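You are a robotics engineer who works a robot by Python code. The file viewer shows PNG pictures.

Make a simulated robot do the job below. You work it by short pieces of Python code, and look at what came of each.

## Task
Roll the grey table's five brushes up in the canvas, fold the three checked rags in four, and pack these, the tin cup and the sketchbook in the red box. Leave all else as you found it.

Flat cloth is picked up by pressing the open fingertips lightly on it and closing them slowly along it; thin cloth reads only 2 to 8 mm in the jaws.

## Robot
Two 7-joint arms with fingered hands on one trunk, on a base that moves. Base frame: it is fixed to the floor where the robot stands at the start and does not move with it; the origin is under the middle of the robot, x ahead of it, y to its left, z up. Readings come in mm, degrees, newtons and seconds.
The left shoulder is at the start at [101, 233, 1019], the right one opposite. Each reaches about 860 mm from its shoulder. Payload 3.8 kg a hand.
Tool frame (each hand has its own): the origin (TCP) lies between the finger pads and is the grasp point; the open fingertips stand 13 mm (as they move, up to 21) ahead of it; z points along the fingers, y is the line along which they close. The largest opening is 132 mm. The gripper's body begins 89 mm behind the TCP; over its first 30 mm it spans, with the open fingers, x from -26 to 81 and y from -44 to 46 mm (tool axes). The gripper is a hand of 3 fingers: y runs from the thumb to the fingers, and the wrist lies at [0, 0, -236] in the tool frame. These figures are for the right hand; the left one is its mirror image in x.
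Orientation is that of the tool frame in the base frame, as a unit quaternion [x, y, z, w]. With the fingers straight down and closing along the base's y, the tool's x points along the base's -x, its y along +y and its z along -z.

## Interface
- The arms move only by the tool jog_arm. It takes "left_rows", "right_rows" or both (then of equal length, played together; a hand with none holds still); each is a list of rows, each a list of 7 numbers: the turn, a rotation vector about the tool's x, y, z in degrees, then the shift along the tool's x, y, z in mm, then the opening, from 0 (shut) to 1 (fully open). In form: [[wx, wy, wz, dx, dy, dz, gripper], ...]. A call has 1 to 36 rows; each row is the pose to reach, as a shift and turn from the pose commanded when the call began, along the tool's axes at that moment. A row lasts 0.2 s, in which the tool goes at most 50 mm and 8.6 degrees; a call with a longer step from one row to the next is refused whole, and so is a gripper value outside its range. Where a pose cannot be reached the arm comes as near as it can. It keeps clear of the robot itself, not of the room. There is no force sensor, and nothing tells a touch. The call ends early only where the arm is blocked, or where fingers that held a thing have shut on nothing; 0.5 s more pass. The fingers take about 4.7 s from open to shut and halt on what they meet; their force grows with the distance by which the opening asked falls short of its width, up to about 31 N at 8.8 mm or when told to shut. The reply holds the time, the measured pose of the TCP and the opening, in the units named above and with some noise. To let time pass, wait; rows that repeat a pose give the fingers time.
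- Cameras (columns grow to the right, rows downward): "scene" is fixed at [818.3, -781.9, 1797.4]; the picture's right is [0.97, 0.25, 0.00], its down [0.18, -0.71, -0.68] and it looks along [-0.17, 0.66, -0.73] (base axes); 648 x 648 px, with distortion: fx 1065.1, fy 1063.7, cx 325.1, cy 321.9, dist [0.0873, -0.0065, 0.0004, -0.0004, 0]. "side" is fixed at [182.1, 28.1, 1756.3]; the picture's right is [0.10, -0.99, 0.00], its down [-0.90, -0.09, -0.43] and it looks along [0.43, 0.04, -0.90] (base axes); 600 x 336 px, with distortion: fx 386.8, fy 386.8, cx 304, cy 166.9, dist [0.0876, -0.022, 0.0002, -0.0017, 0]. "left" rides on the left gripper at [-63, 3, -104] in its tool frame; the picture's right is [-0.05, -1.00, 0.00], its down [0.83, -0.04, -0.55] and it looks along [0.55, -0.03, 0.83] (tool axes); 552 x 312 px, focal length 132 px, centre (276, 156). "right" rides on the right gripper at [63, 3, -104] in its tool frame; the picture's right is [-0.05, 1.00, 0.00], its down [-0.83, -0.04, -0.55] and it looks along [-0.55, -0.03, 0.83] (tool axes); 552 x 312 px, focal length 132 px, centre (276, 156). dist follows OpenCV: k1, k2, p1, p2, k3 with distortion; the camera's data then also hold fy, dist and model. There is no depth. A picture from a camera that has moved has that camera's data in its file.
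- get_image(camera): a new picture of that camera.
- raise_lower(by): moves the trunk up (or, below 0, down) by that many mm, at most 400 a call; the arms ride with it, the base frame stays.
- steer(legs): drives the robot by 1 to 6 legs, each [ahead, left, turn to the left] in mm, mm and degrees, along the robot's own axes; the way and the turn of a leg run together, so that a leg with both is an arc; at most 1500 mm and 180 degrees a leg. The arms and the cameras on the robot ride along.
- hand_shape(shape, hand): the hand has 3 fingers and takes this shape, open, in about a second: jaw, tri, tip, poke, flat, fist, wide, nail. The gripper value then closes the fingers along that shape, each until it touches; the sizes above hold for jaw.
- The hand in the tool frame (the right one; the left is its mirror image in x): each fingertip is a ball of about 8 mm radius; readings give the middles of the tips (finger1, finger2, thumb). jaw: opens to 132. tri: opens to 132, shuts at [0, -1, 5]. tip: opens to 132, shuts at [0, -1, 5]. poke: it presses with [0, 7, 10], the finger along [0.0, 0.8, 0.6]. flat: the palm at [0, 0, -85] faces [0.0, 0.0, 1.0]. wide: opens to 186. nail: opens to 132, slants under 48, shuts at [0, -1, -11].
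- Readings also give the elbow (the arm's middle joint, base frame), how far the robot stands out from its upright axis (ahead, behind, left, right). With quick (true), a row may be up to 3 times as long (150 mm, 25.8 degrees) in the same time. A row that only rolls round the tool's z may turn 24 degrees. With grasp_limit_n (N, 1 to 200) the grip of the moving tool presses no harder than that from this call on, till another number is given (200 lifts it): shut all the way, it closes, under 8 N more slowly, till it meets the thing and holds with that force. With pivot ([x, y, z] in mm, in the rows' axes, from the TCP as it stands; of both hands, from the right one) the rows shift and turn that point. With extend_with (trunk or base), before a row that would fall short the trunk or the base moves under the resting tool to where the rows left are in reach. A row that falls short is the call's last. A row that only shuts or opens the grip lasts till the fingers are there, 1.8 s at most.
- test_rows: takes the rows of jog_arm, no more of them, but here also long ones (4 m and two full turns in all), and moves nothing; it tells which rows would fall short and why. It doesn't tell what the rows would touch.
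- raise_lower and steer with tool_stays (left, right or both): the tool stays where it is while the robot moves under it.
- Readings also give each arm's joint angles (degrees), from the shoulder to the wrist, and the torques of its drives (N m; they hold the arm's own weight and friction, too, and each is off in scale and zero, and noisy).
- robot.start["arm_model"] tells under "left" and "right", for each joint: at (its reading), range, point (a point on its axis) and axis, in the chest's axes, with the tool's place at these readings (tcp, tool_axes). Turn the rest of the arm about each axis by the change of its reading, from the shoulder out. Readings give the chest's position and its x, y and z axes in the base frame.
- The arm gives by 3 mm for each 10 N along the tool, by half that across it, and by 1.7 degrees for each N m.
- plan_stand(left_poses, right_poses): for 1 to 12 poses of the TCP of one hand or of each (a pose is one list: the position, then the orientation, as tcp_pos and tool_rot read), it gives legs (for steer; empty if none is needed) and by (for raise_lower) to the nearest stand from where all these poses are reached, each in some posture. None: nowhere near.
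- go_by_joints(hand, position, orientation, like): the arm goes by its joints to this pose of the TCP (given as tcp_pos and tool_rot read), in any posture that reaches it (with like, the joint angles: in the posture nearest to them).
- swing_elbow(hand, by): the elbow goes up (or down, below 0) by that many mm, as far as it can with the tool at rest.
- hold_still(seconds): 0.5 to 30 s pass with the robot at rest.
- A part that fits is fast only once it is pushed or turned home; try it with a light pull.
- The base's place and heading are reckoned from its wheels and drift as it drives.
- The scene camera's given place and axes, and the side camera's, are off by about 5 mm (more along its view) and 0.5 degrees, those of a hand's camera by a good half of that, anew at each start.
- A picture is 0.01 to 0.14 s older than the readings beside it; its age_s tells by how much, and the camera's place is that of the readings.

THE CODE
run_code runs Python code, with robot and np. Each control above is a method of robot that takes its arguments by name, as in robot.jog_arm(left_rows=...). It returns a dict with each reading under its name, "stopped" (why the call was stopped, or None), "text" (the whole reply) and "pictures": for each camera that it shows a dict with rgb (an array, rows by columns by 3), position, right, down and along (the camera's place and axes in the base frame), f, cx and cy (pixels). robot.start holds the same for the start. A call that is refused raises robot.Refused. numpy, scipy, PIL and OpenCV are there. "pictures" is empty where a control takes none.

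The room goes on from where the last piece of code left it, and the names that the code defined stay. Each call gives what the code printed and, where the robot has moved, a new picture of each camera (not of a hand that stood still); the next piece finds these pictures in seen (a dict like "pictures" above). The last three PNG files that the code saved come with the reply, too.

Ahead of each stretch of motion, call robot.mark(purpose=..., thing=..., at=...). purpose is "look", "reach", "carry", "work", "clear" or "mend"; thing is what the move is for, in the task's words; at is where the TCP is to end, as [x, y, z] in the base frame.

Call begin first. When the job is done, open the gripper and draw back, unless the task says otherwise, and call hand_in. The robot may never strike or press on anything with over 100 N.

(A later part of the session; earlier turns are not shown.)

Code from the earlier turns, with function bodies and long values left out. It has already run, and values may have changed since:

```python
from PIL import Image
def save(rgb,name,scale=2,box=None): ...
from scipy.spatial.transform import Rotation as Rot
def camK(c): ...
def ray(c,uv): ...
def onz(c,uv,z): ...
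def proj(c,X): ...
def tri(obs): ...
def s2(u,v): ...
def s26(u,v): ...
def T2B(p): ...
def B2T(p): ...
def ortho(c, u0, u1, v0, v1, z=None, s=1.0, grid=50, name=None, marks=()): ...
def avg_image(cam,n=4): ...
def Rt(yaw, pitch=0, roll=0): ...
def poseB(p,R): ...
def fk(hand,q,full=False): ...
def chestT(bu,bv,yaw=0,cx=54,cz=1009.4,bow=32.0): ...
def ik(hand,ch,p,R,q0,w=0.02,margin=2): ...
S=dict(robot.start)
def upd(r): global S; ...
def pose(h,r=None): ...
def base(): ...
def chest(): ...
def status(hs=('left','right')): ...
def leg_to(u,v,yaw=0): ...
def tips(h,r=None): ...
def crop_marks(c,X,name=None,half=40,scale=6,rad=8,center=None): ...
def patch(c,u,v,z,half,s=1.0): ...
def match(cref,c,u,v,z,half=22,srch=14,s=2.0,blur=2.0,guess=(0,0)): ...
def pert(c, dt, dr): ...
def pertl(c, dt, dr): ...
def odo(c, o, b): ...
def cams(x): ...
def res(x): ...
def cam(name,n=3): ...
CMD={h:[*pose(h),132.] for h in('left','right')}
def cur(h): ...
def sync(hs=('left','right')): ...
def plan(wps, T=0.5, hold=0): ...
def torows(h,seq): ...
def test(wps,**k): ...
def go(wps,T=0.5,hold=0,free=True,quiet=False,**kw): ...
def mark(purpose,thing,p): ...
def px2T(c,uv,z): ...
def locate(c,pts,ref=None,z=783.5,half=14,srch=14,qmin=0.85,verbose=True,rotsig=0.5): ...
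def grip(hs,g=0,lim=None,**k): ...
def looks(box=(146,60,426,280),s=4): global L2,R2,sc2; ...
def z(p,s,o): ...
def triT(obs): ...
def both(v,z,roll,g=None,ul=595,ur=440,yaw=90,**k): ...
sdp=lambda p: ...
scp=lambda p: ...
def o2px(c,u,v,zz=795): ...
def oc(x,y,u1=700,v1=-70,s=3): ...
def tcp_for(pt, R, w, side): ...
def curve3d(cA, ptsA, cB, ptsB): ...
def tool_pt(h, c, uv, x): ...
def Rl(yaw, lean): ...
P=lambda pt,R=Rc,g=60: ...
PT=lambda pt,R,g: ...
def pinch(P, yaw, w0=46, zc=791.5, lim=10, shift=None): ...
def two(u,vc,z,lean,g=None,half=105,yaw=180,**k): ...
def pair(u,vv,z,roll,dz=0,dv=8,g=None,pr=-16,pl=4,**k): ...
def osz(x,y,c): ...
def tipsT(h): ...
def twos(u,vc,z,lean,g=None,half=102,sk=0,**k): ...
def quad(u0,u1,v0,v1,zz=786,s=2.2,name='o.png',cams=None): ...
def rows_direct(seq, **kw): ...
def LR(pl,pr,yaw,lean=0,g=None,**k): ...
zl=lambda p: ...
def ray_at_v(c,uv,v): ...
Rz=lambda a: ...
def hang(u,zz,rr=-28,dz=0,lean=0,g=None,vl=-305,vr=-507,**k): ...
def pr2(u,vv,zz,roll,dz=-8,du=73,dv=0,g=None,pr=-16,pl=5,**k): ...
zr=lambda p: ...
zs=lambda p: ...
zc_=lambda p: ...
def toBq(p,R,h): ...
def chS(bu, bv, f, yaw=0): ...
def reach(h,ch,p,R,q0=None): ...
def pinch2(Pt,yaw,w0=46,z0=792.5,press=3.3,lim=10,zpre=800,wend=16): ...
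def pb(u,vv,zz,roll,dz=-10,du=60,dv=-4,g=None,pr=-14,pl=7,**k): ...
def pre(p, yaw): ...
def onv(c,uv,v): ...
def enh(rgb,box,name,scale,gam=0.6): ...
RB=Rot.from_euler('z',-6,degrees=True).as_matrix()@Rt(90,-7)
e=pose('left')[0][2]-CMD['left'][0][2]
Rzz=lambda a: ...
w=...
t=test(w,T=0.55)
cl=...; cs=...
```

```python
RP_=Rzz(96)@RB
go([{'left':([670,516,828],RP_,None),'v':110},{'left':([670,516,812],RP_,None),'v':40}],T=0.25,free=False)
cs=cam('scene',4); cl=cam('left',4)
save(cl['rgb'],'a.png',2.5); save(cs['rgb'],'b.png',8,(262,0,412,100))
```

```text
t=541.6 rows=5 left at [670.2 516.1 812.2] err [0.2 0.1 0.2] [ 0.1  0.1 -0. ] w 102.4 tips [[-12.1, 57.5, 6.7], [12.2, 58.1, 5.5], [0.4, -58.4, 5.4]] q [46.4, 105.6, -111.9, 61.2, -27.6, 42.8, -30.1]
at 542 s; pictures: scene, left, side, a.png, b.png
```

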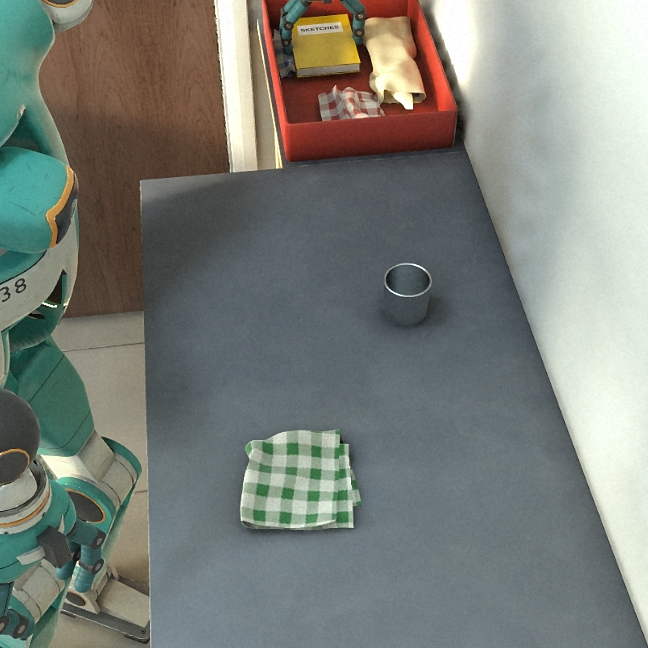

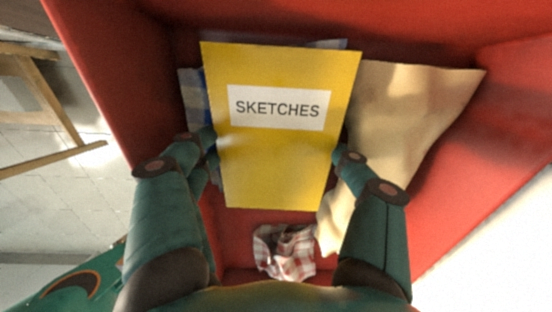

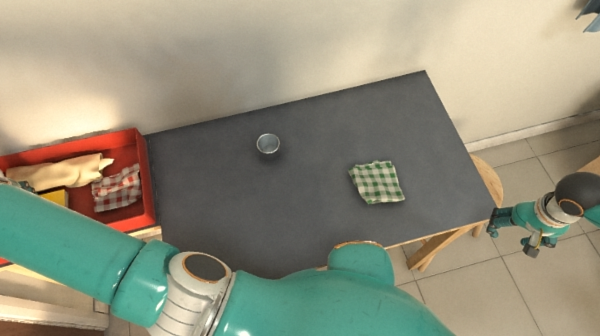

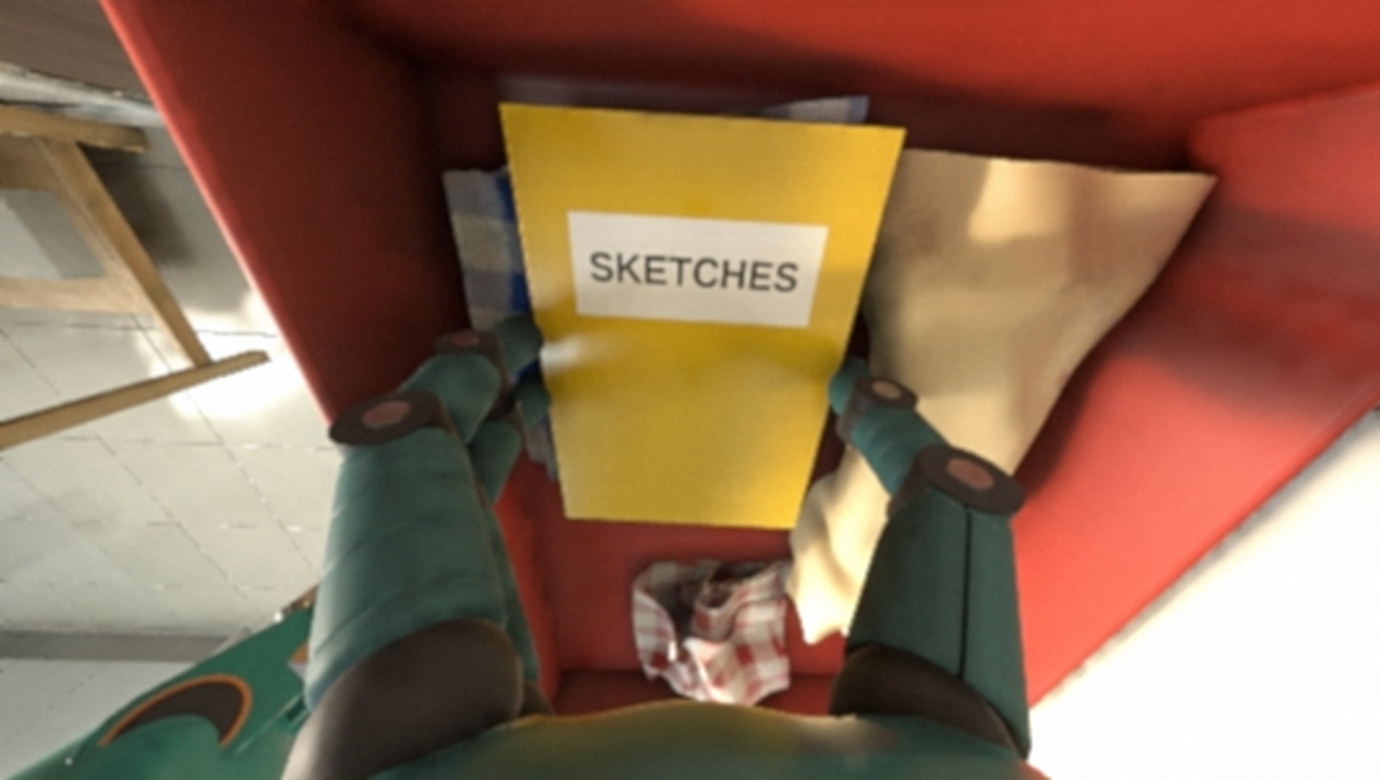

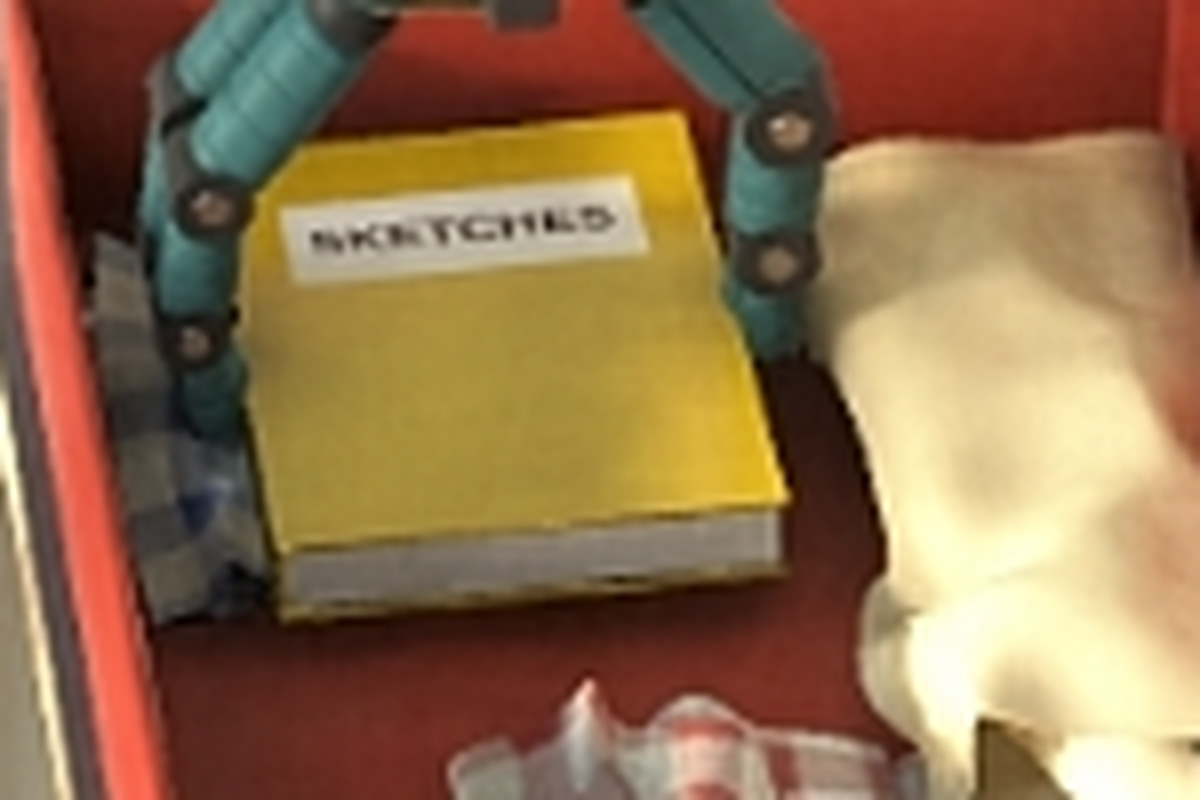

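```python
go([{'left':([670,516,809.5],RP_,None),'t':0.2}],T=0.1,free=False)
mark('clear','sketchbook',[670,505,900])
CMD['left'][2]=S['left_grip_width']
go([{'left':([670,516,810],RP_,114),'gv':24}],T=0.0,free=False)
w=[{'left':([670,516,835],RP_,114),'v':90},{'left':([670,495,900],Rt(176),100),'v':180},{'left':([620,130,905],Rt(130),66),'v':225},{'left':([535,-280,865],Rt(85),48),'v':225},{'left':([528,-304,830],Rl(83,-1.5),48),'v':110}]
t=test(w,T=0.45); print(t['text'][:100])
if 'every row' in t['text']:
    mark('reach','green rag',[526,-306,795])
    go(w,T=0.45)
    cs=cam('scene',6); cc=cam('side',6); cl=cam('left',6)
    a=ortho(cl,430,630,-440,-230,z=792,s=3,grid=20); b=ortho(cs,430,630,-440,-230,z=792,s=3,grid=20)
    Image.fromarray(np.hstack([a,b])).save('o.png'); save(cl['rgb'],'a.png',4,(150,20,450,240)); save(cs['rgb'],'b.png',6,(260,0,470,170))
```

```text
t=543.0 rows=2 left at [670.5 516.2 809. ] err [ 0.5  0.2 -0.5] [ 0.1  0.1 -0.1] w 97.3 tips [[-11.9, 57.0, 5.2], [12.0, 56.9, 5.4], [0.2, -57.7, 3.5]] q [46.0, 105.1, -111.9, 60.8, -27.1, 42.6, -30.4]
t=544.9 rows=4 left at [670.5 516.2 809.1] err [ 0.5  0.2 -0.9] [ 0.1 -0.1 -0. ] w 111.5 tips [[-11.7, 65.1, 4.7], [11.5, 65.3, 4.6], [0.1, -65.8, 4.0]] q [46.0, 105.1, -111.9, 60.9, -27.1, 42.4, -30.3]
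26 rows: every row is in reach
left fingertips at the last pose, as now bent (base frame): [[603.0, -14.0, 833.0], [580.0, -20.0, 833.0], [625.0, -143.0, 831.0]]
every row is in reach
left fingertips at the last pose, as now bent (base frame): [[603.0, -14.0, 83
t=551.2 rows=26 left at [ 528.7 -304.1  831. ] err [ 0.7 -0.1  1. ] [-0.2  0.1  0.2] w 48.3 tips [[-11.9, 31.8, 4.9], [12.6, 32.0, 4.6], [-0.1, -33.1, 4.1]] q [82.2, 34.0, -77.0, 92.8, -101.4, 83.3, 11.6]
at 551 s; pictures: scene, left, side, o.png, a.png, b.png
```

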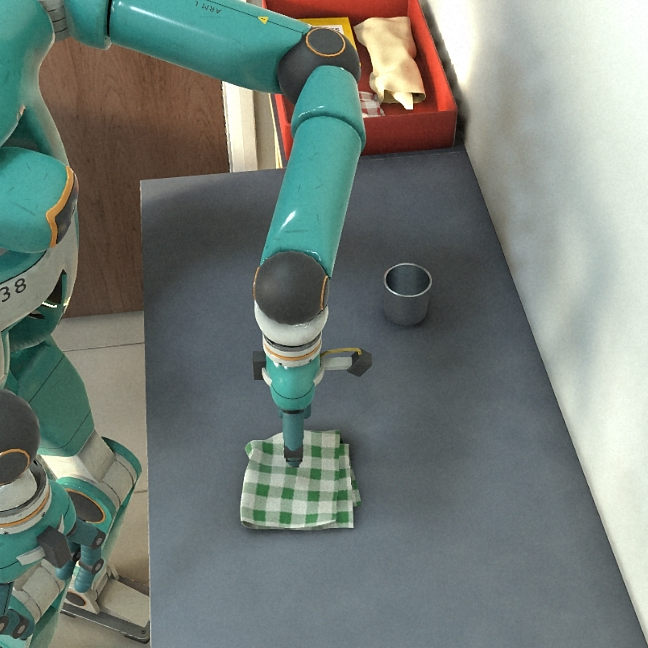

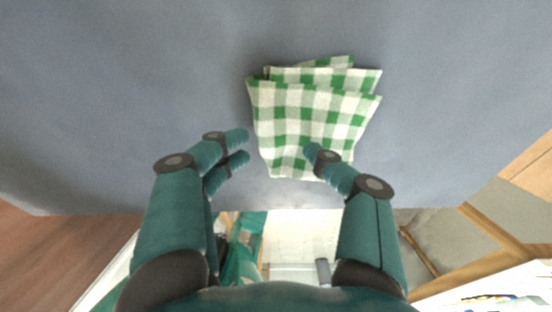

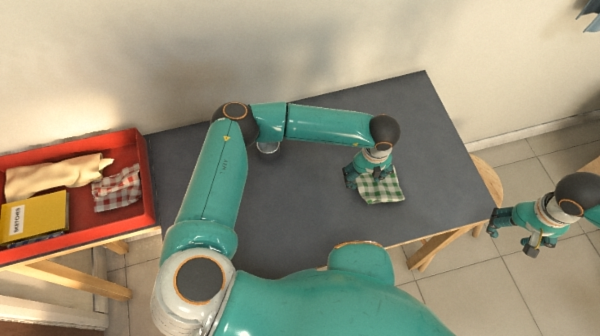

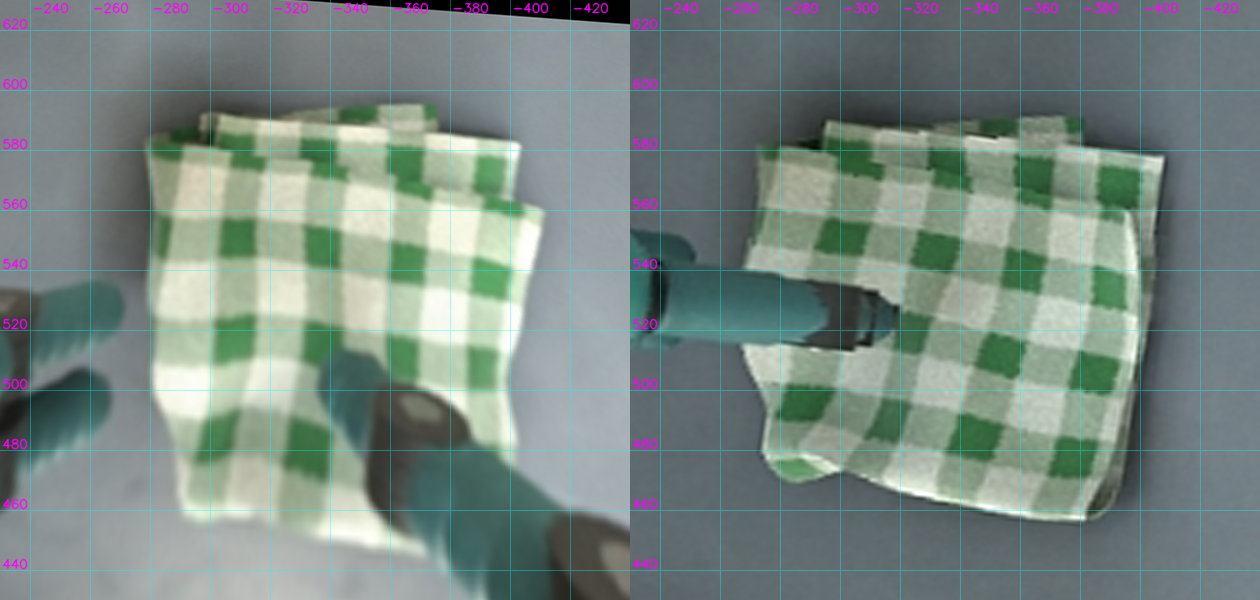

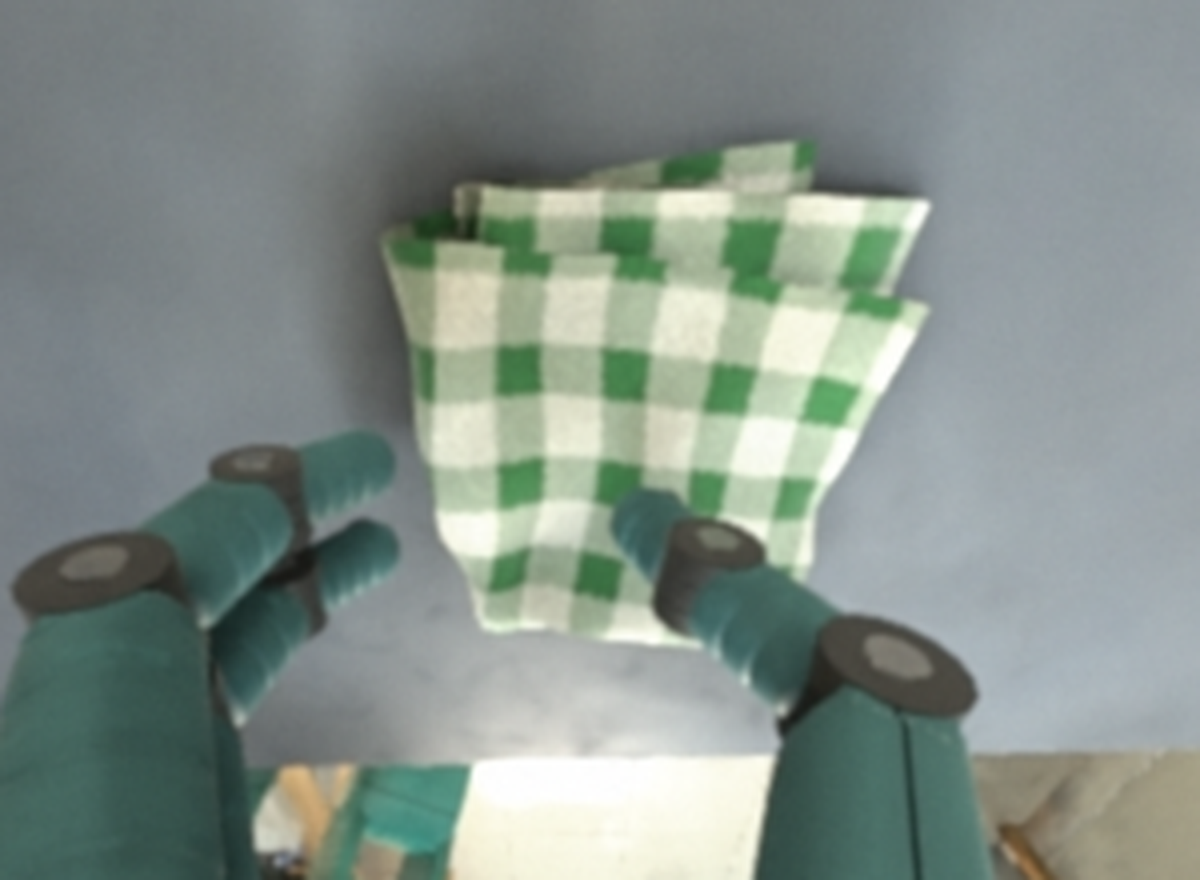

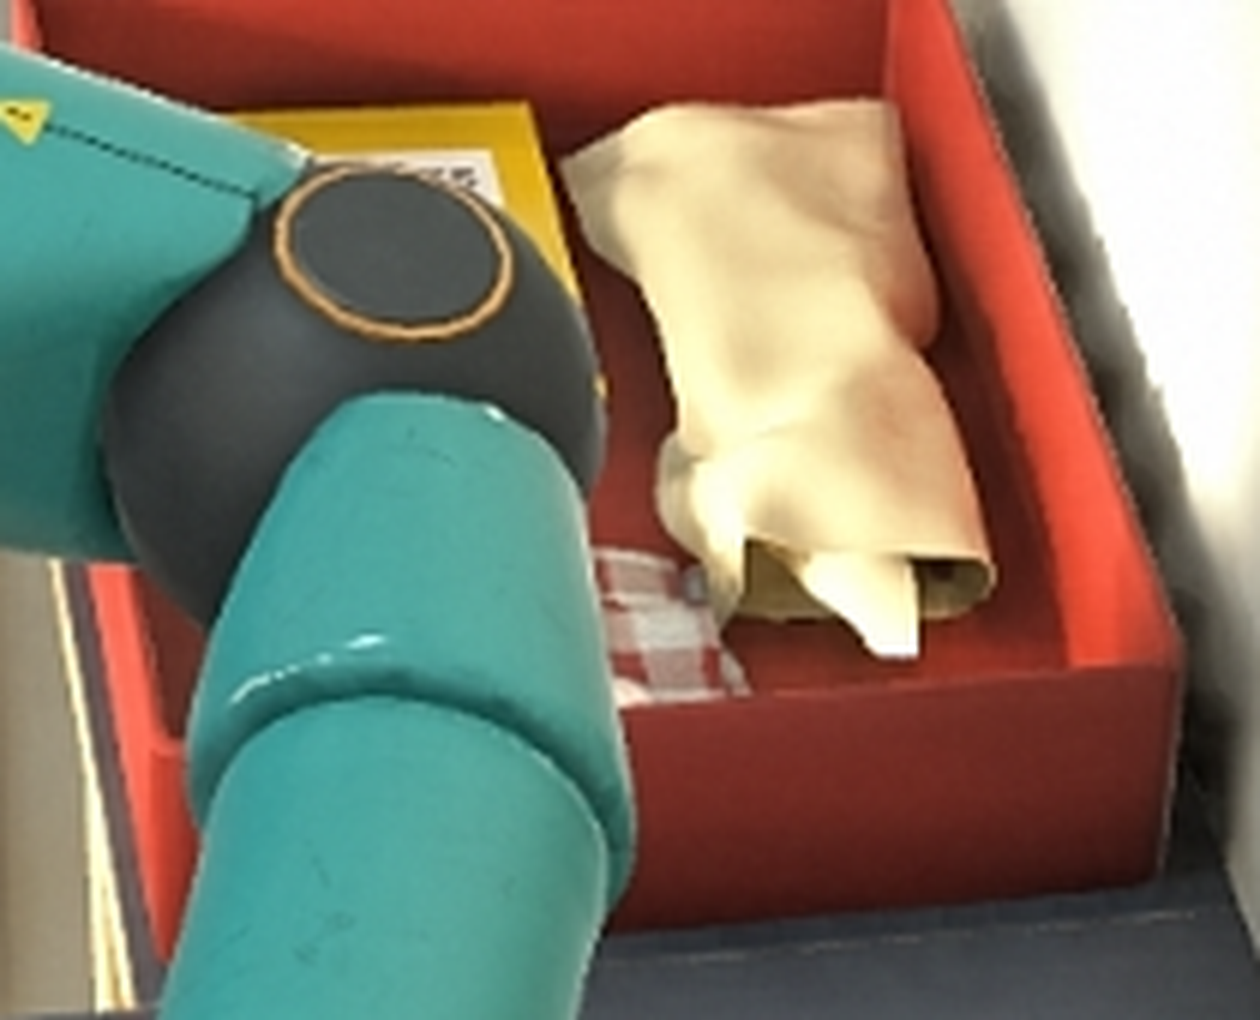

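```python
go([{'left':([527,-304,804],Rl(85,2.5),48),'v':90},{'left':([527,-304,793],Rl(85,2.5),48),'t':0.35}],T=0.2,free=False)
e=pose('left')[0][2]-CMD['left'][0][2]; zc=793+e-1.8 if e>0.7 else 791.5; print('zc',zc)
go([{'left':([527,-306,zc],Rl(85,0),18),'gv':22}],T=0.0,free=False,grasp_limit_n=12)
grip('left',0,12)
cs=cam('scene',4); cl=cam('left',4)
save(cl['rgb'],'a.png',4,(150,20,450,240)); save(cs['rgb'],'b.png',8,(220,390,380,540))
```

```text
t=552.3 rows=4 left at [ 527.2 -304.1  794.4] err [ 0.2 -0.1  1.4] [0.2 0.1 0. ] w 48.5 tips [[-11.9, 31.8, 4.9], [12.6, 32.0, 4.6], [-0.7, -34.0, 4.0]] q [77.8, 34.4, -78.1, 93.1, -106.1, 77.4, 13.1]
zc 792.6000000000001
t=554.3 rows=7 left at [ 527.1 -305.9  793.7] err [0.1 0.1 1.1] [-0.1  0.1  0.1] w 12.9 tips [[-10.7, 11.7, 3.9], [12.3, 12.6, 3.4], [-0.5, -10.2, 2.1]] q [78.7, 32.7, -78.6, 90.8, -105.1, 79.2, 12.7]
t=555.2 rows=1 left at [ 527.3 -305.8  793.7] err [0.3 0.2 1.1] [-0.1  0.   0.1] w 8.9 tips [[-11.3, 10.4, 3.7], [12.4, 10.2, 3.7], [0.1, -8.9, 2.0]] q [78.7, 32.7, -78.6, 90.9, -105.2, 79.2, 12.7]
at 555 s; pictures: scene, left, side, a.png, b.png
```

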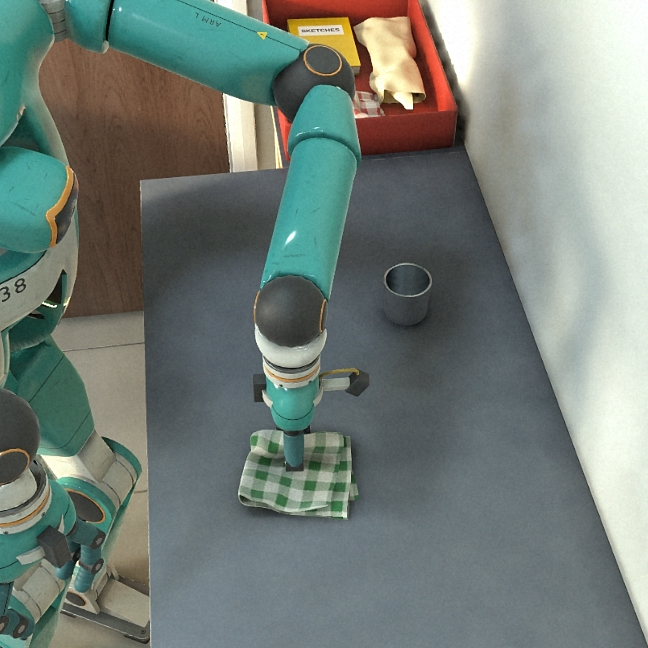

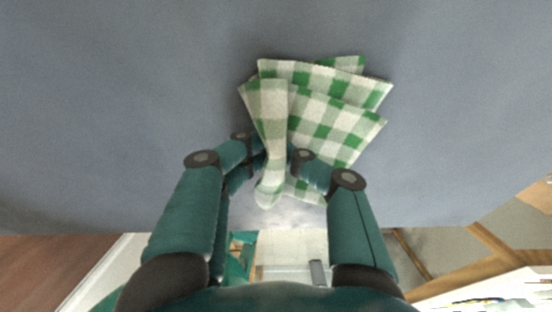

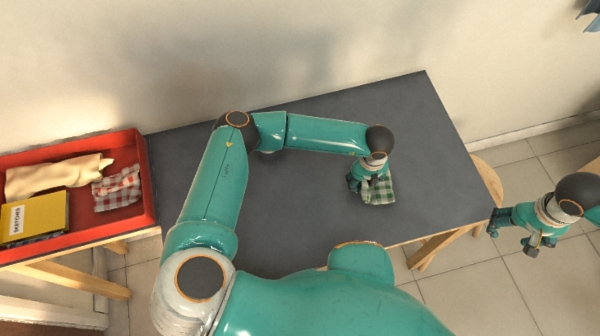

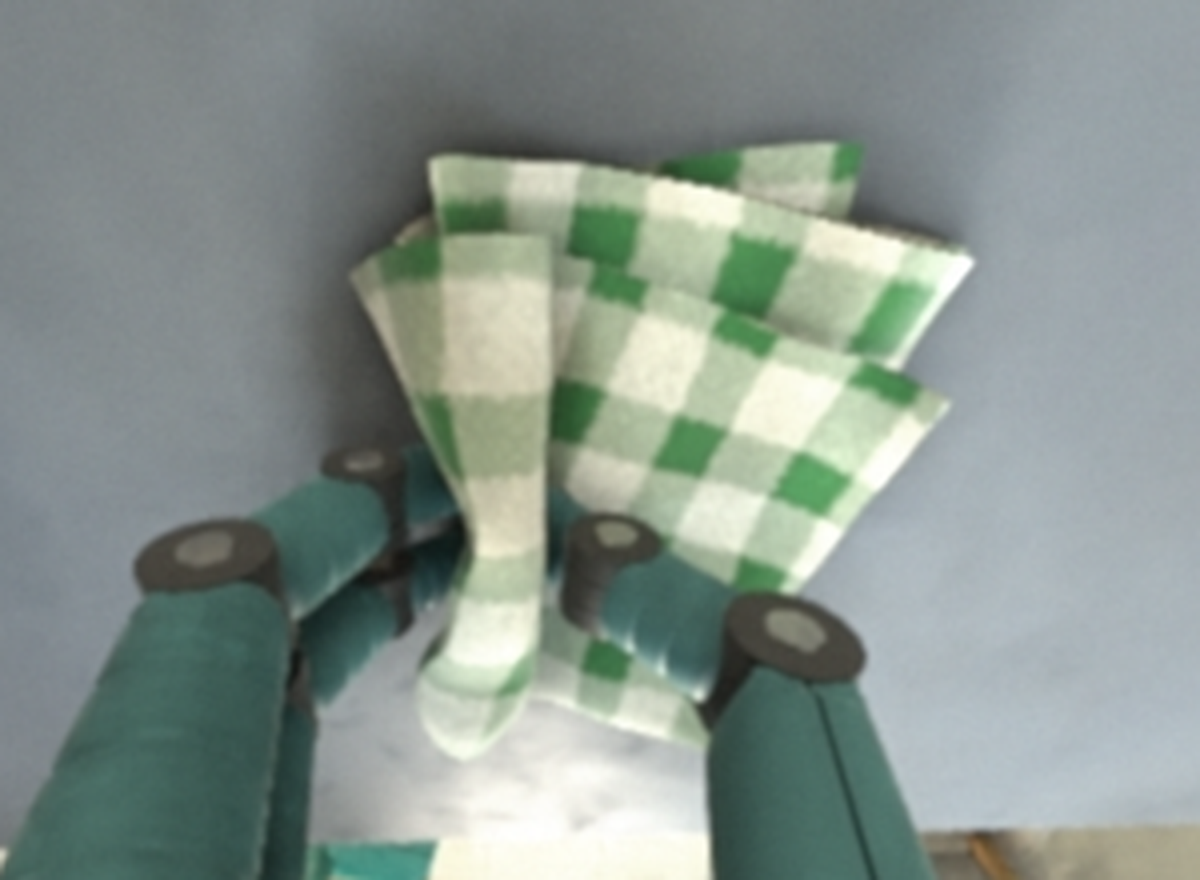

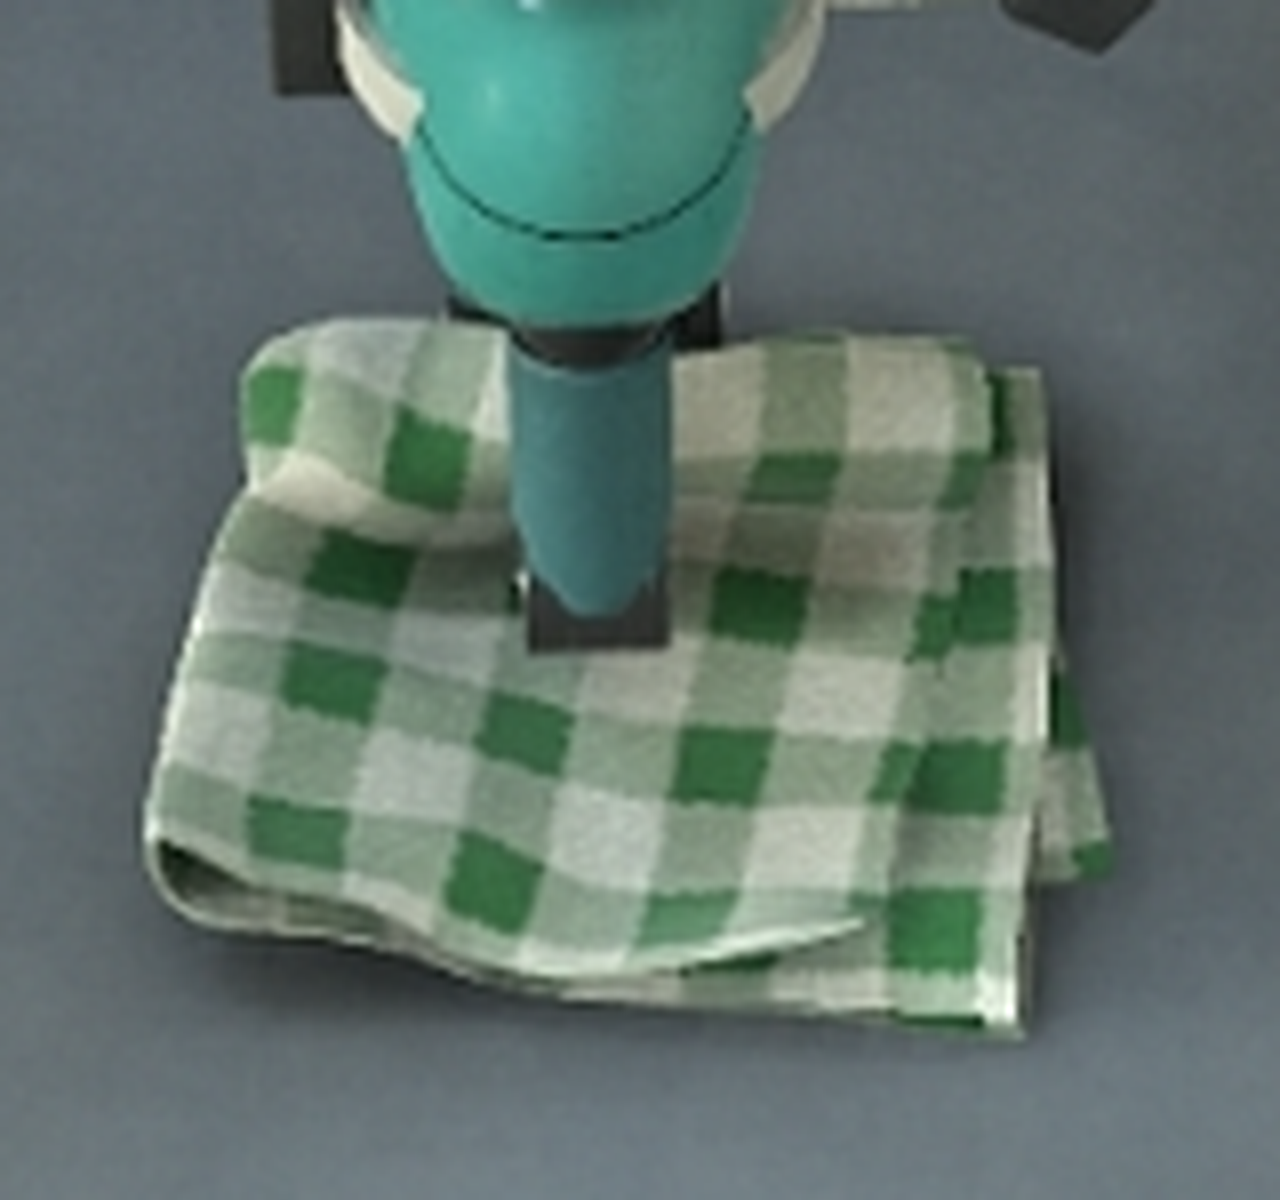

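```python
mark('carry','green rag',[660,520,828])
go([{'left':([532,-300,830],Rl(86,2),None),'v':70},{'left':([545,-270,900],Rl(90,4),None),'v':120}],T=0.4)
cs=cam('scene',6); cl=cam('left',6); cc=cam('side',6)
save(cl['rgb'],'a.png',4,(150,20,450,240)); save(cs['rgb'],'b.png',8,(220,340,380,500))
```

```text
t=557.3 rows=8 left at [ 545.  -269.7  900.8] err [0.  0.3 0.8] [ 0.2 -0.1 -0.3] w 8.0 tips [[-12.6, 8.7, 4.4], [12.5, 9.2, 4.3], [0.1, -8.9, 2.0]] q [83.4, 46.3, -70.6, 105.8, -97.5, 84.6, 18.7]
at 559 s; pictures: scene, left, side, a.png, b.png
```

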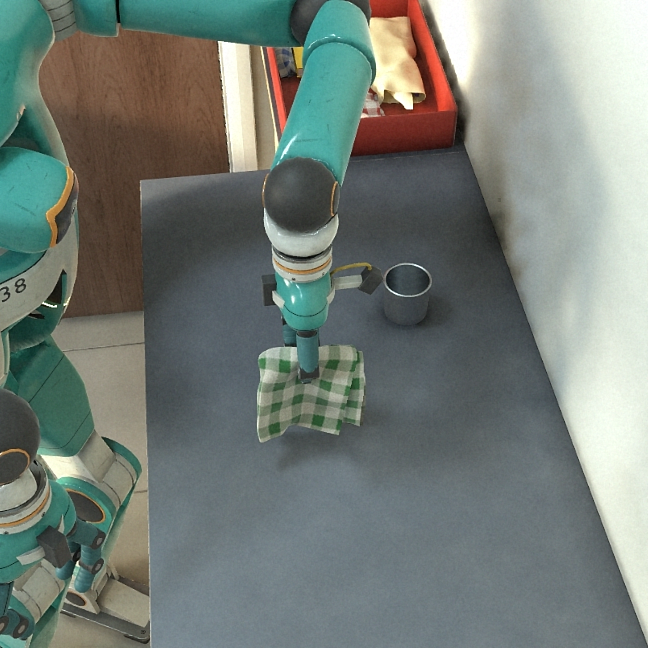

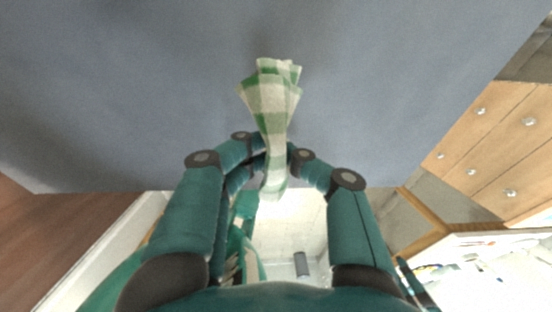

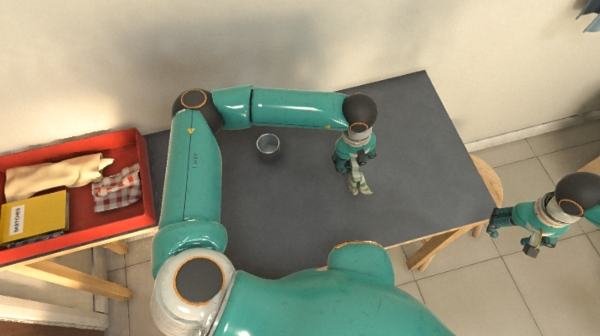

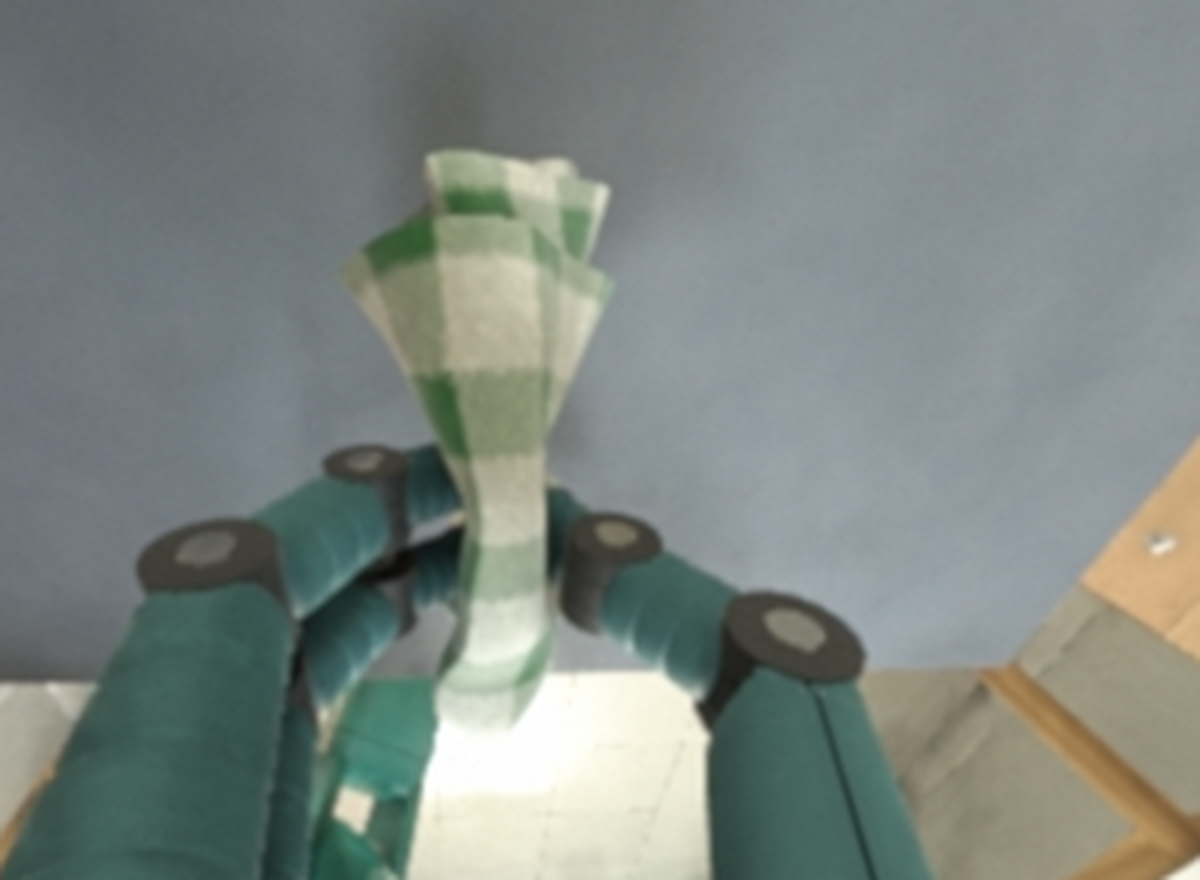

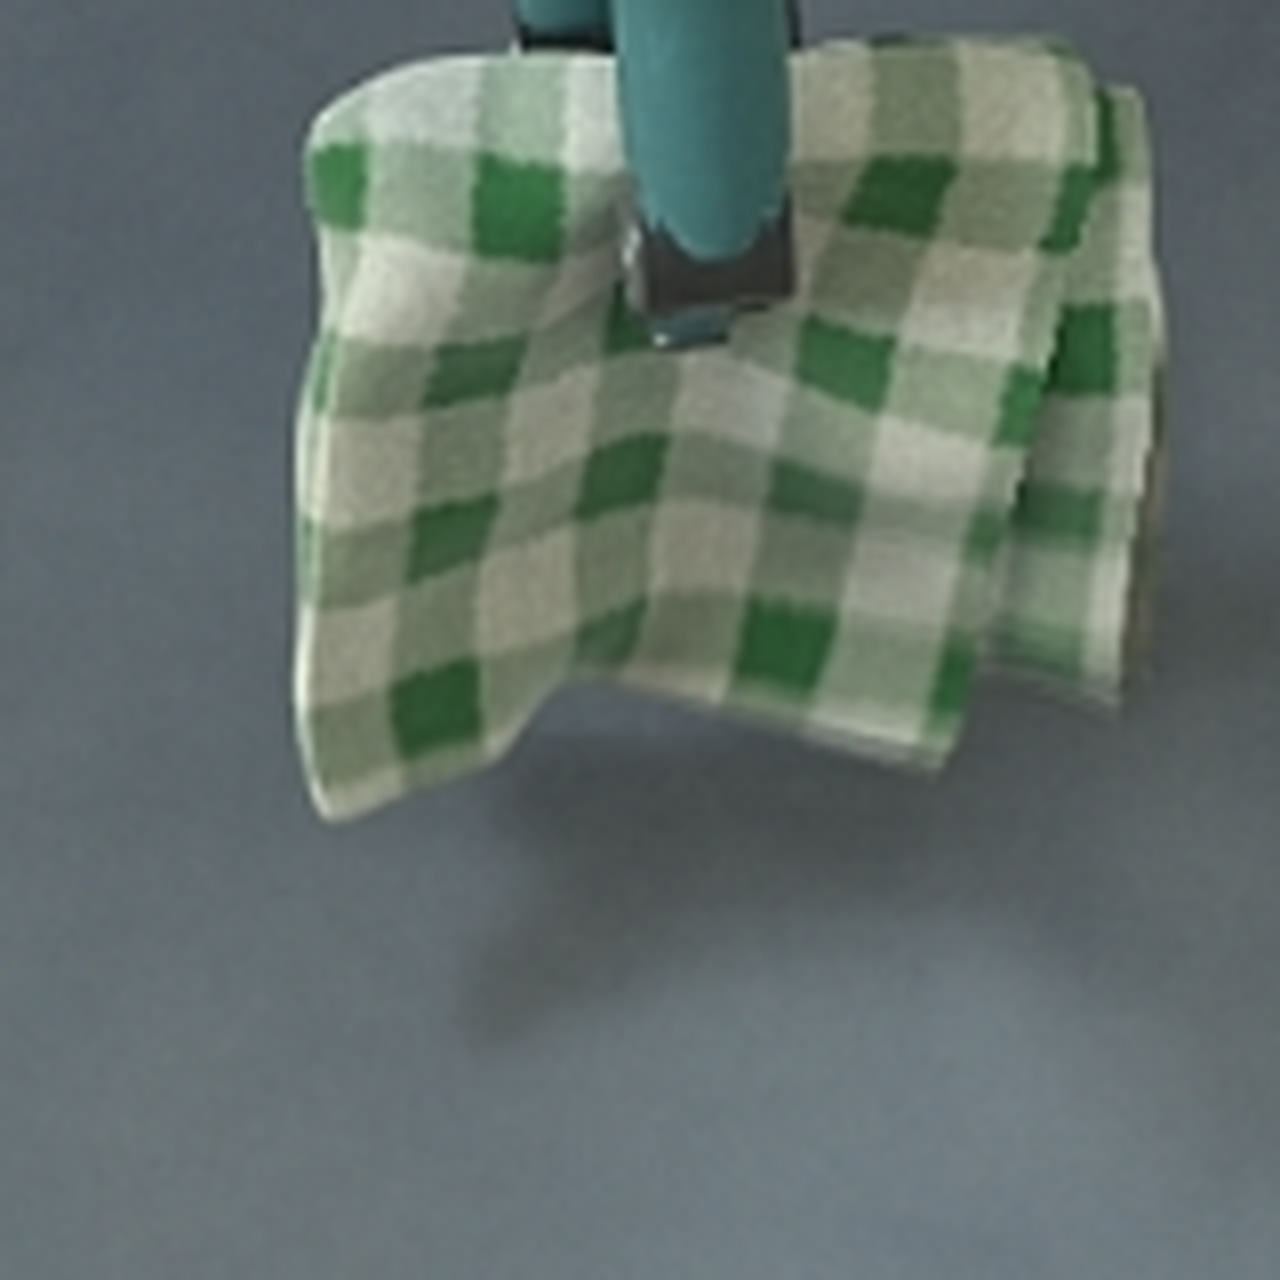

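```python
print('top far corner',triT([(cs,(220+940/8,340+770/8)),(cl,(150+612/4,20+283/4))]))
print('inner far corner',triT([(cs,(220+1118/8,340+712/8)),(cl,(150+610/4,20+187/4))]))
print('near corner',triT([(cs,(220+335/8,340+820/8)),(cc,(371,194))]))
enh(cc['rgb'],(0,130,165,260),'c.png',7,0.8)
for zz in (810,815,820): print(zz,px2T(cc,(65,191),zz),px2T(cc,(64,229),zz),px2T(cs,(260+530/6,102/6),zz))
```

```text
top far corner (array([ 579.8, -307.1,  822.3]), [4.7, 4.7])
inner far corner (array([ 605.4, -302.1,  825.6]), [3.9, 3.9])
near corner (array([ 487.4, -305.8,  825.8]), [1.8, 1.8])
810 [718.7 444.6 810. ] [615.4 448.7 810. ] [725.3 589.5 810. ]
815 [715.9 442.1 815. ] [613.1 446.2 815. ] [724.  581.3 815. ]
820 [713.  439.5 820. ] [610.8 443.6 820. ] [722.6 573.1 820. ]
at 559 s; pictures: c.png
```

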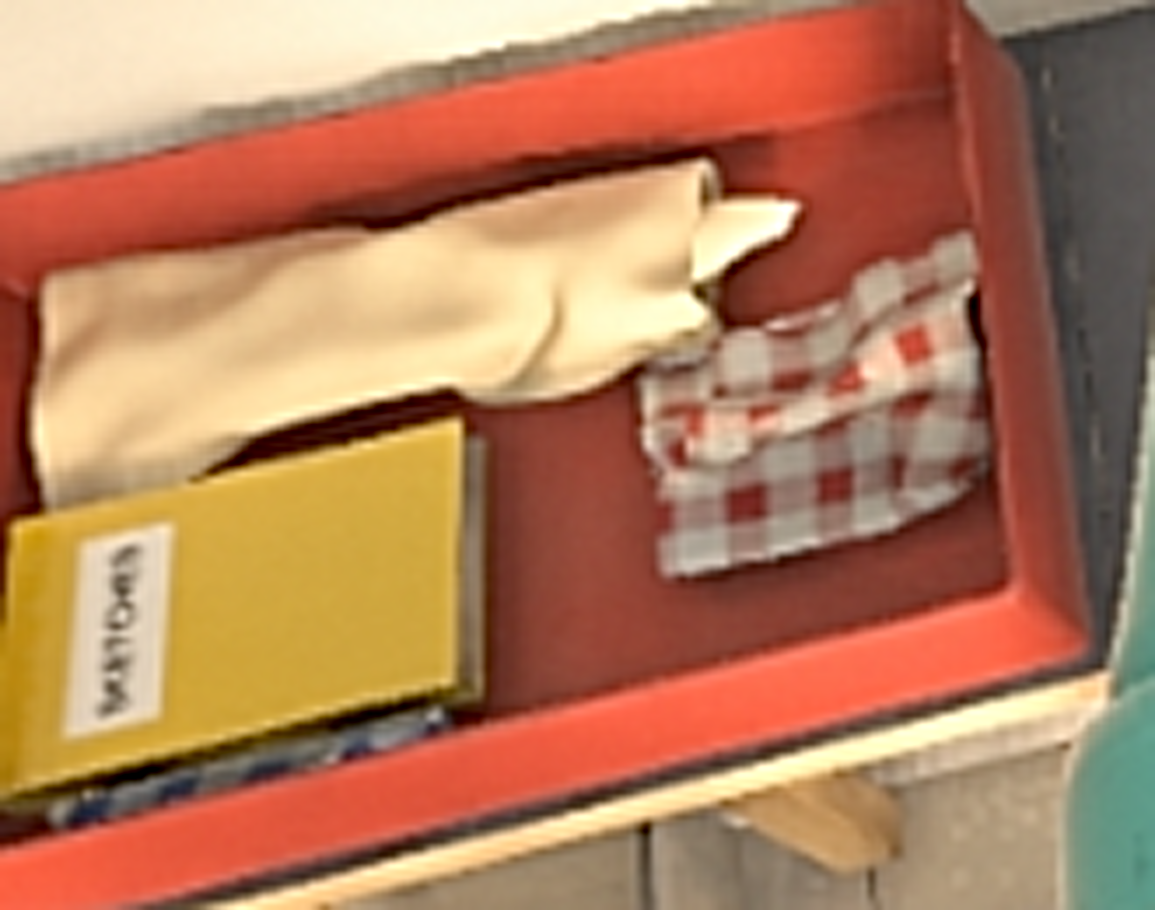

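```python
w=[{'left':([585,-170,955],Rl(102,3),None),'v':200},{'left':([670,200,962],Rl(148,4),None),'v':230},{'left':([714,490,950],Rl(178,7),None),'v':220},{'left':([716,517,908],Rl(180,10),None),'v':110}]
t=test(w,T=0.6); print(t['text'][:100])
if 'every row' in t['text']:
    go(w,T=0.6)
    cs=cam('scene',4); cl=cam('left',4); cc=cam('side',4)
    save(cl['rgb'],'a.png',2.5); save(cs['rgb'],'b.png',6,(260,0,470,170))
```

```text
23 rows: every row is in reach
left fingertips at the last pose, as now bent (base frame): [[462.0, 760.0, 907.0], [471.0, 737.0, 907.0], [482.0, 755.0, 912.0]]
every row is in reach
left fingertips at the last pose, as now bent (base frame): [[462.0, 760.0, 90
t=563.8 rows=23 left at [716.  516.7 907.4] err [-0.  -0.3 -0.6] [ 0.   0.2 -0.1] w 8.0 tips [[-12.6, 8.7, 4.4], [12.5, 9.2, 4.3], [0.1, -8.9, 2.0]] q [58.2, 113.1, -114.9, 55.3, -19.9, 52.7, -39.8]
at 564 s; pictures: scene, left, side, a.png, b.png
```

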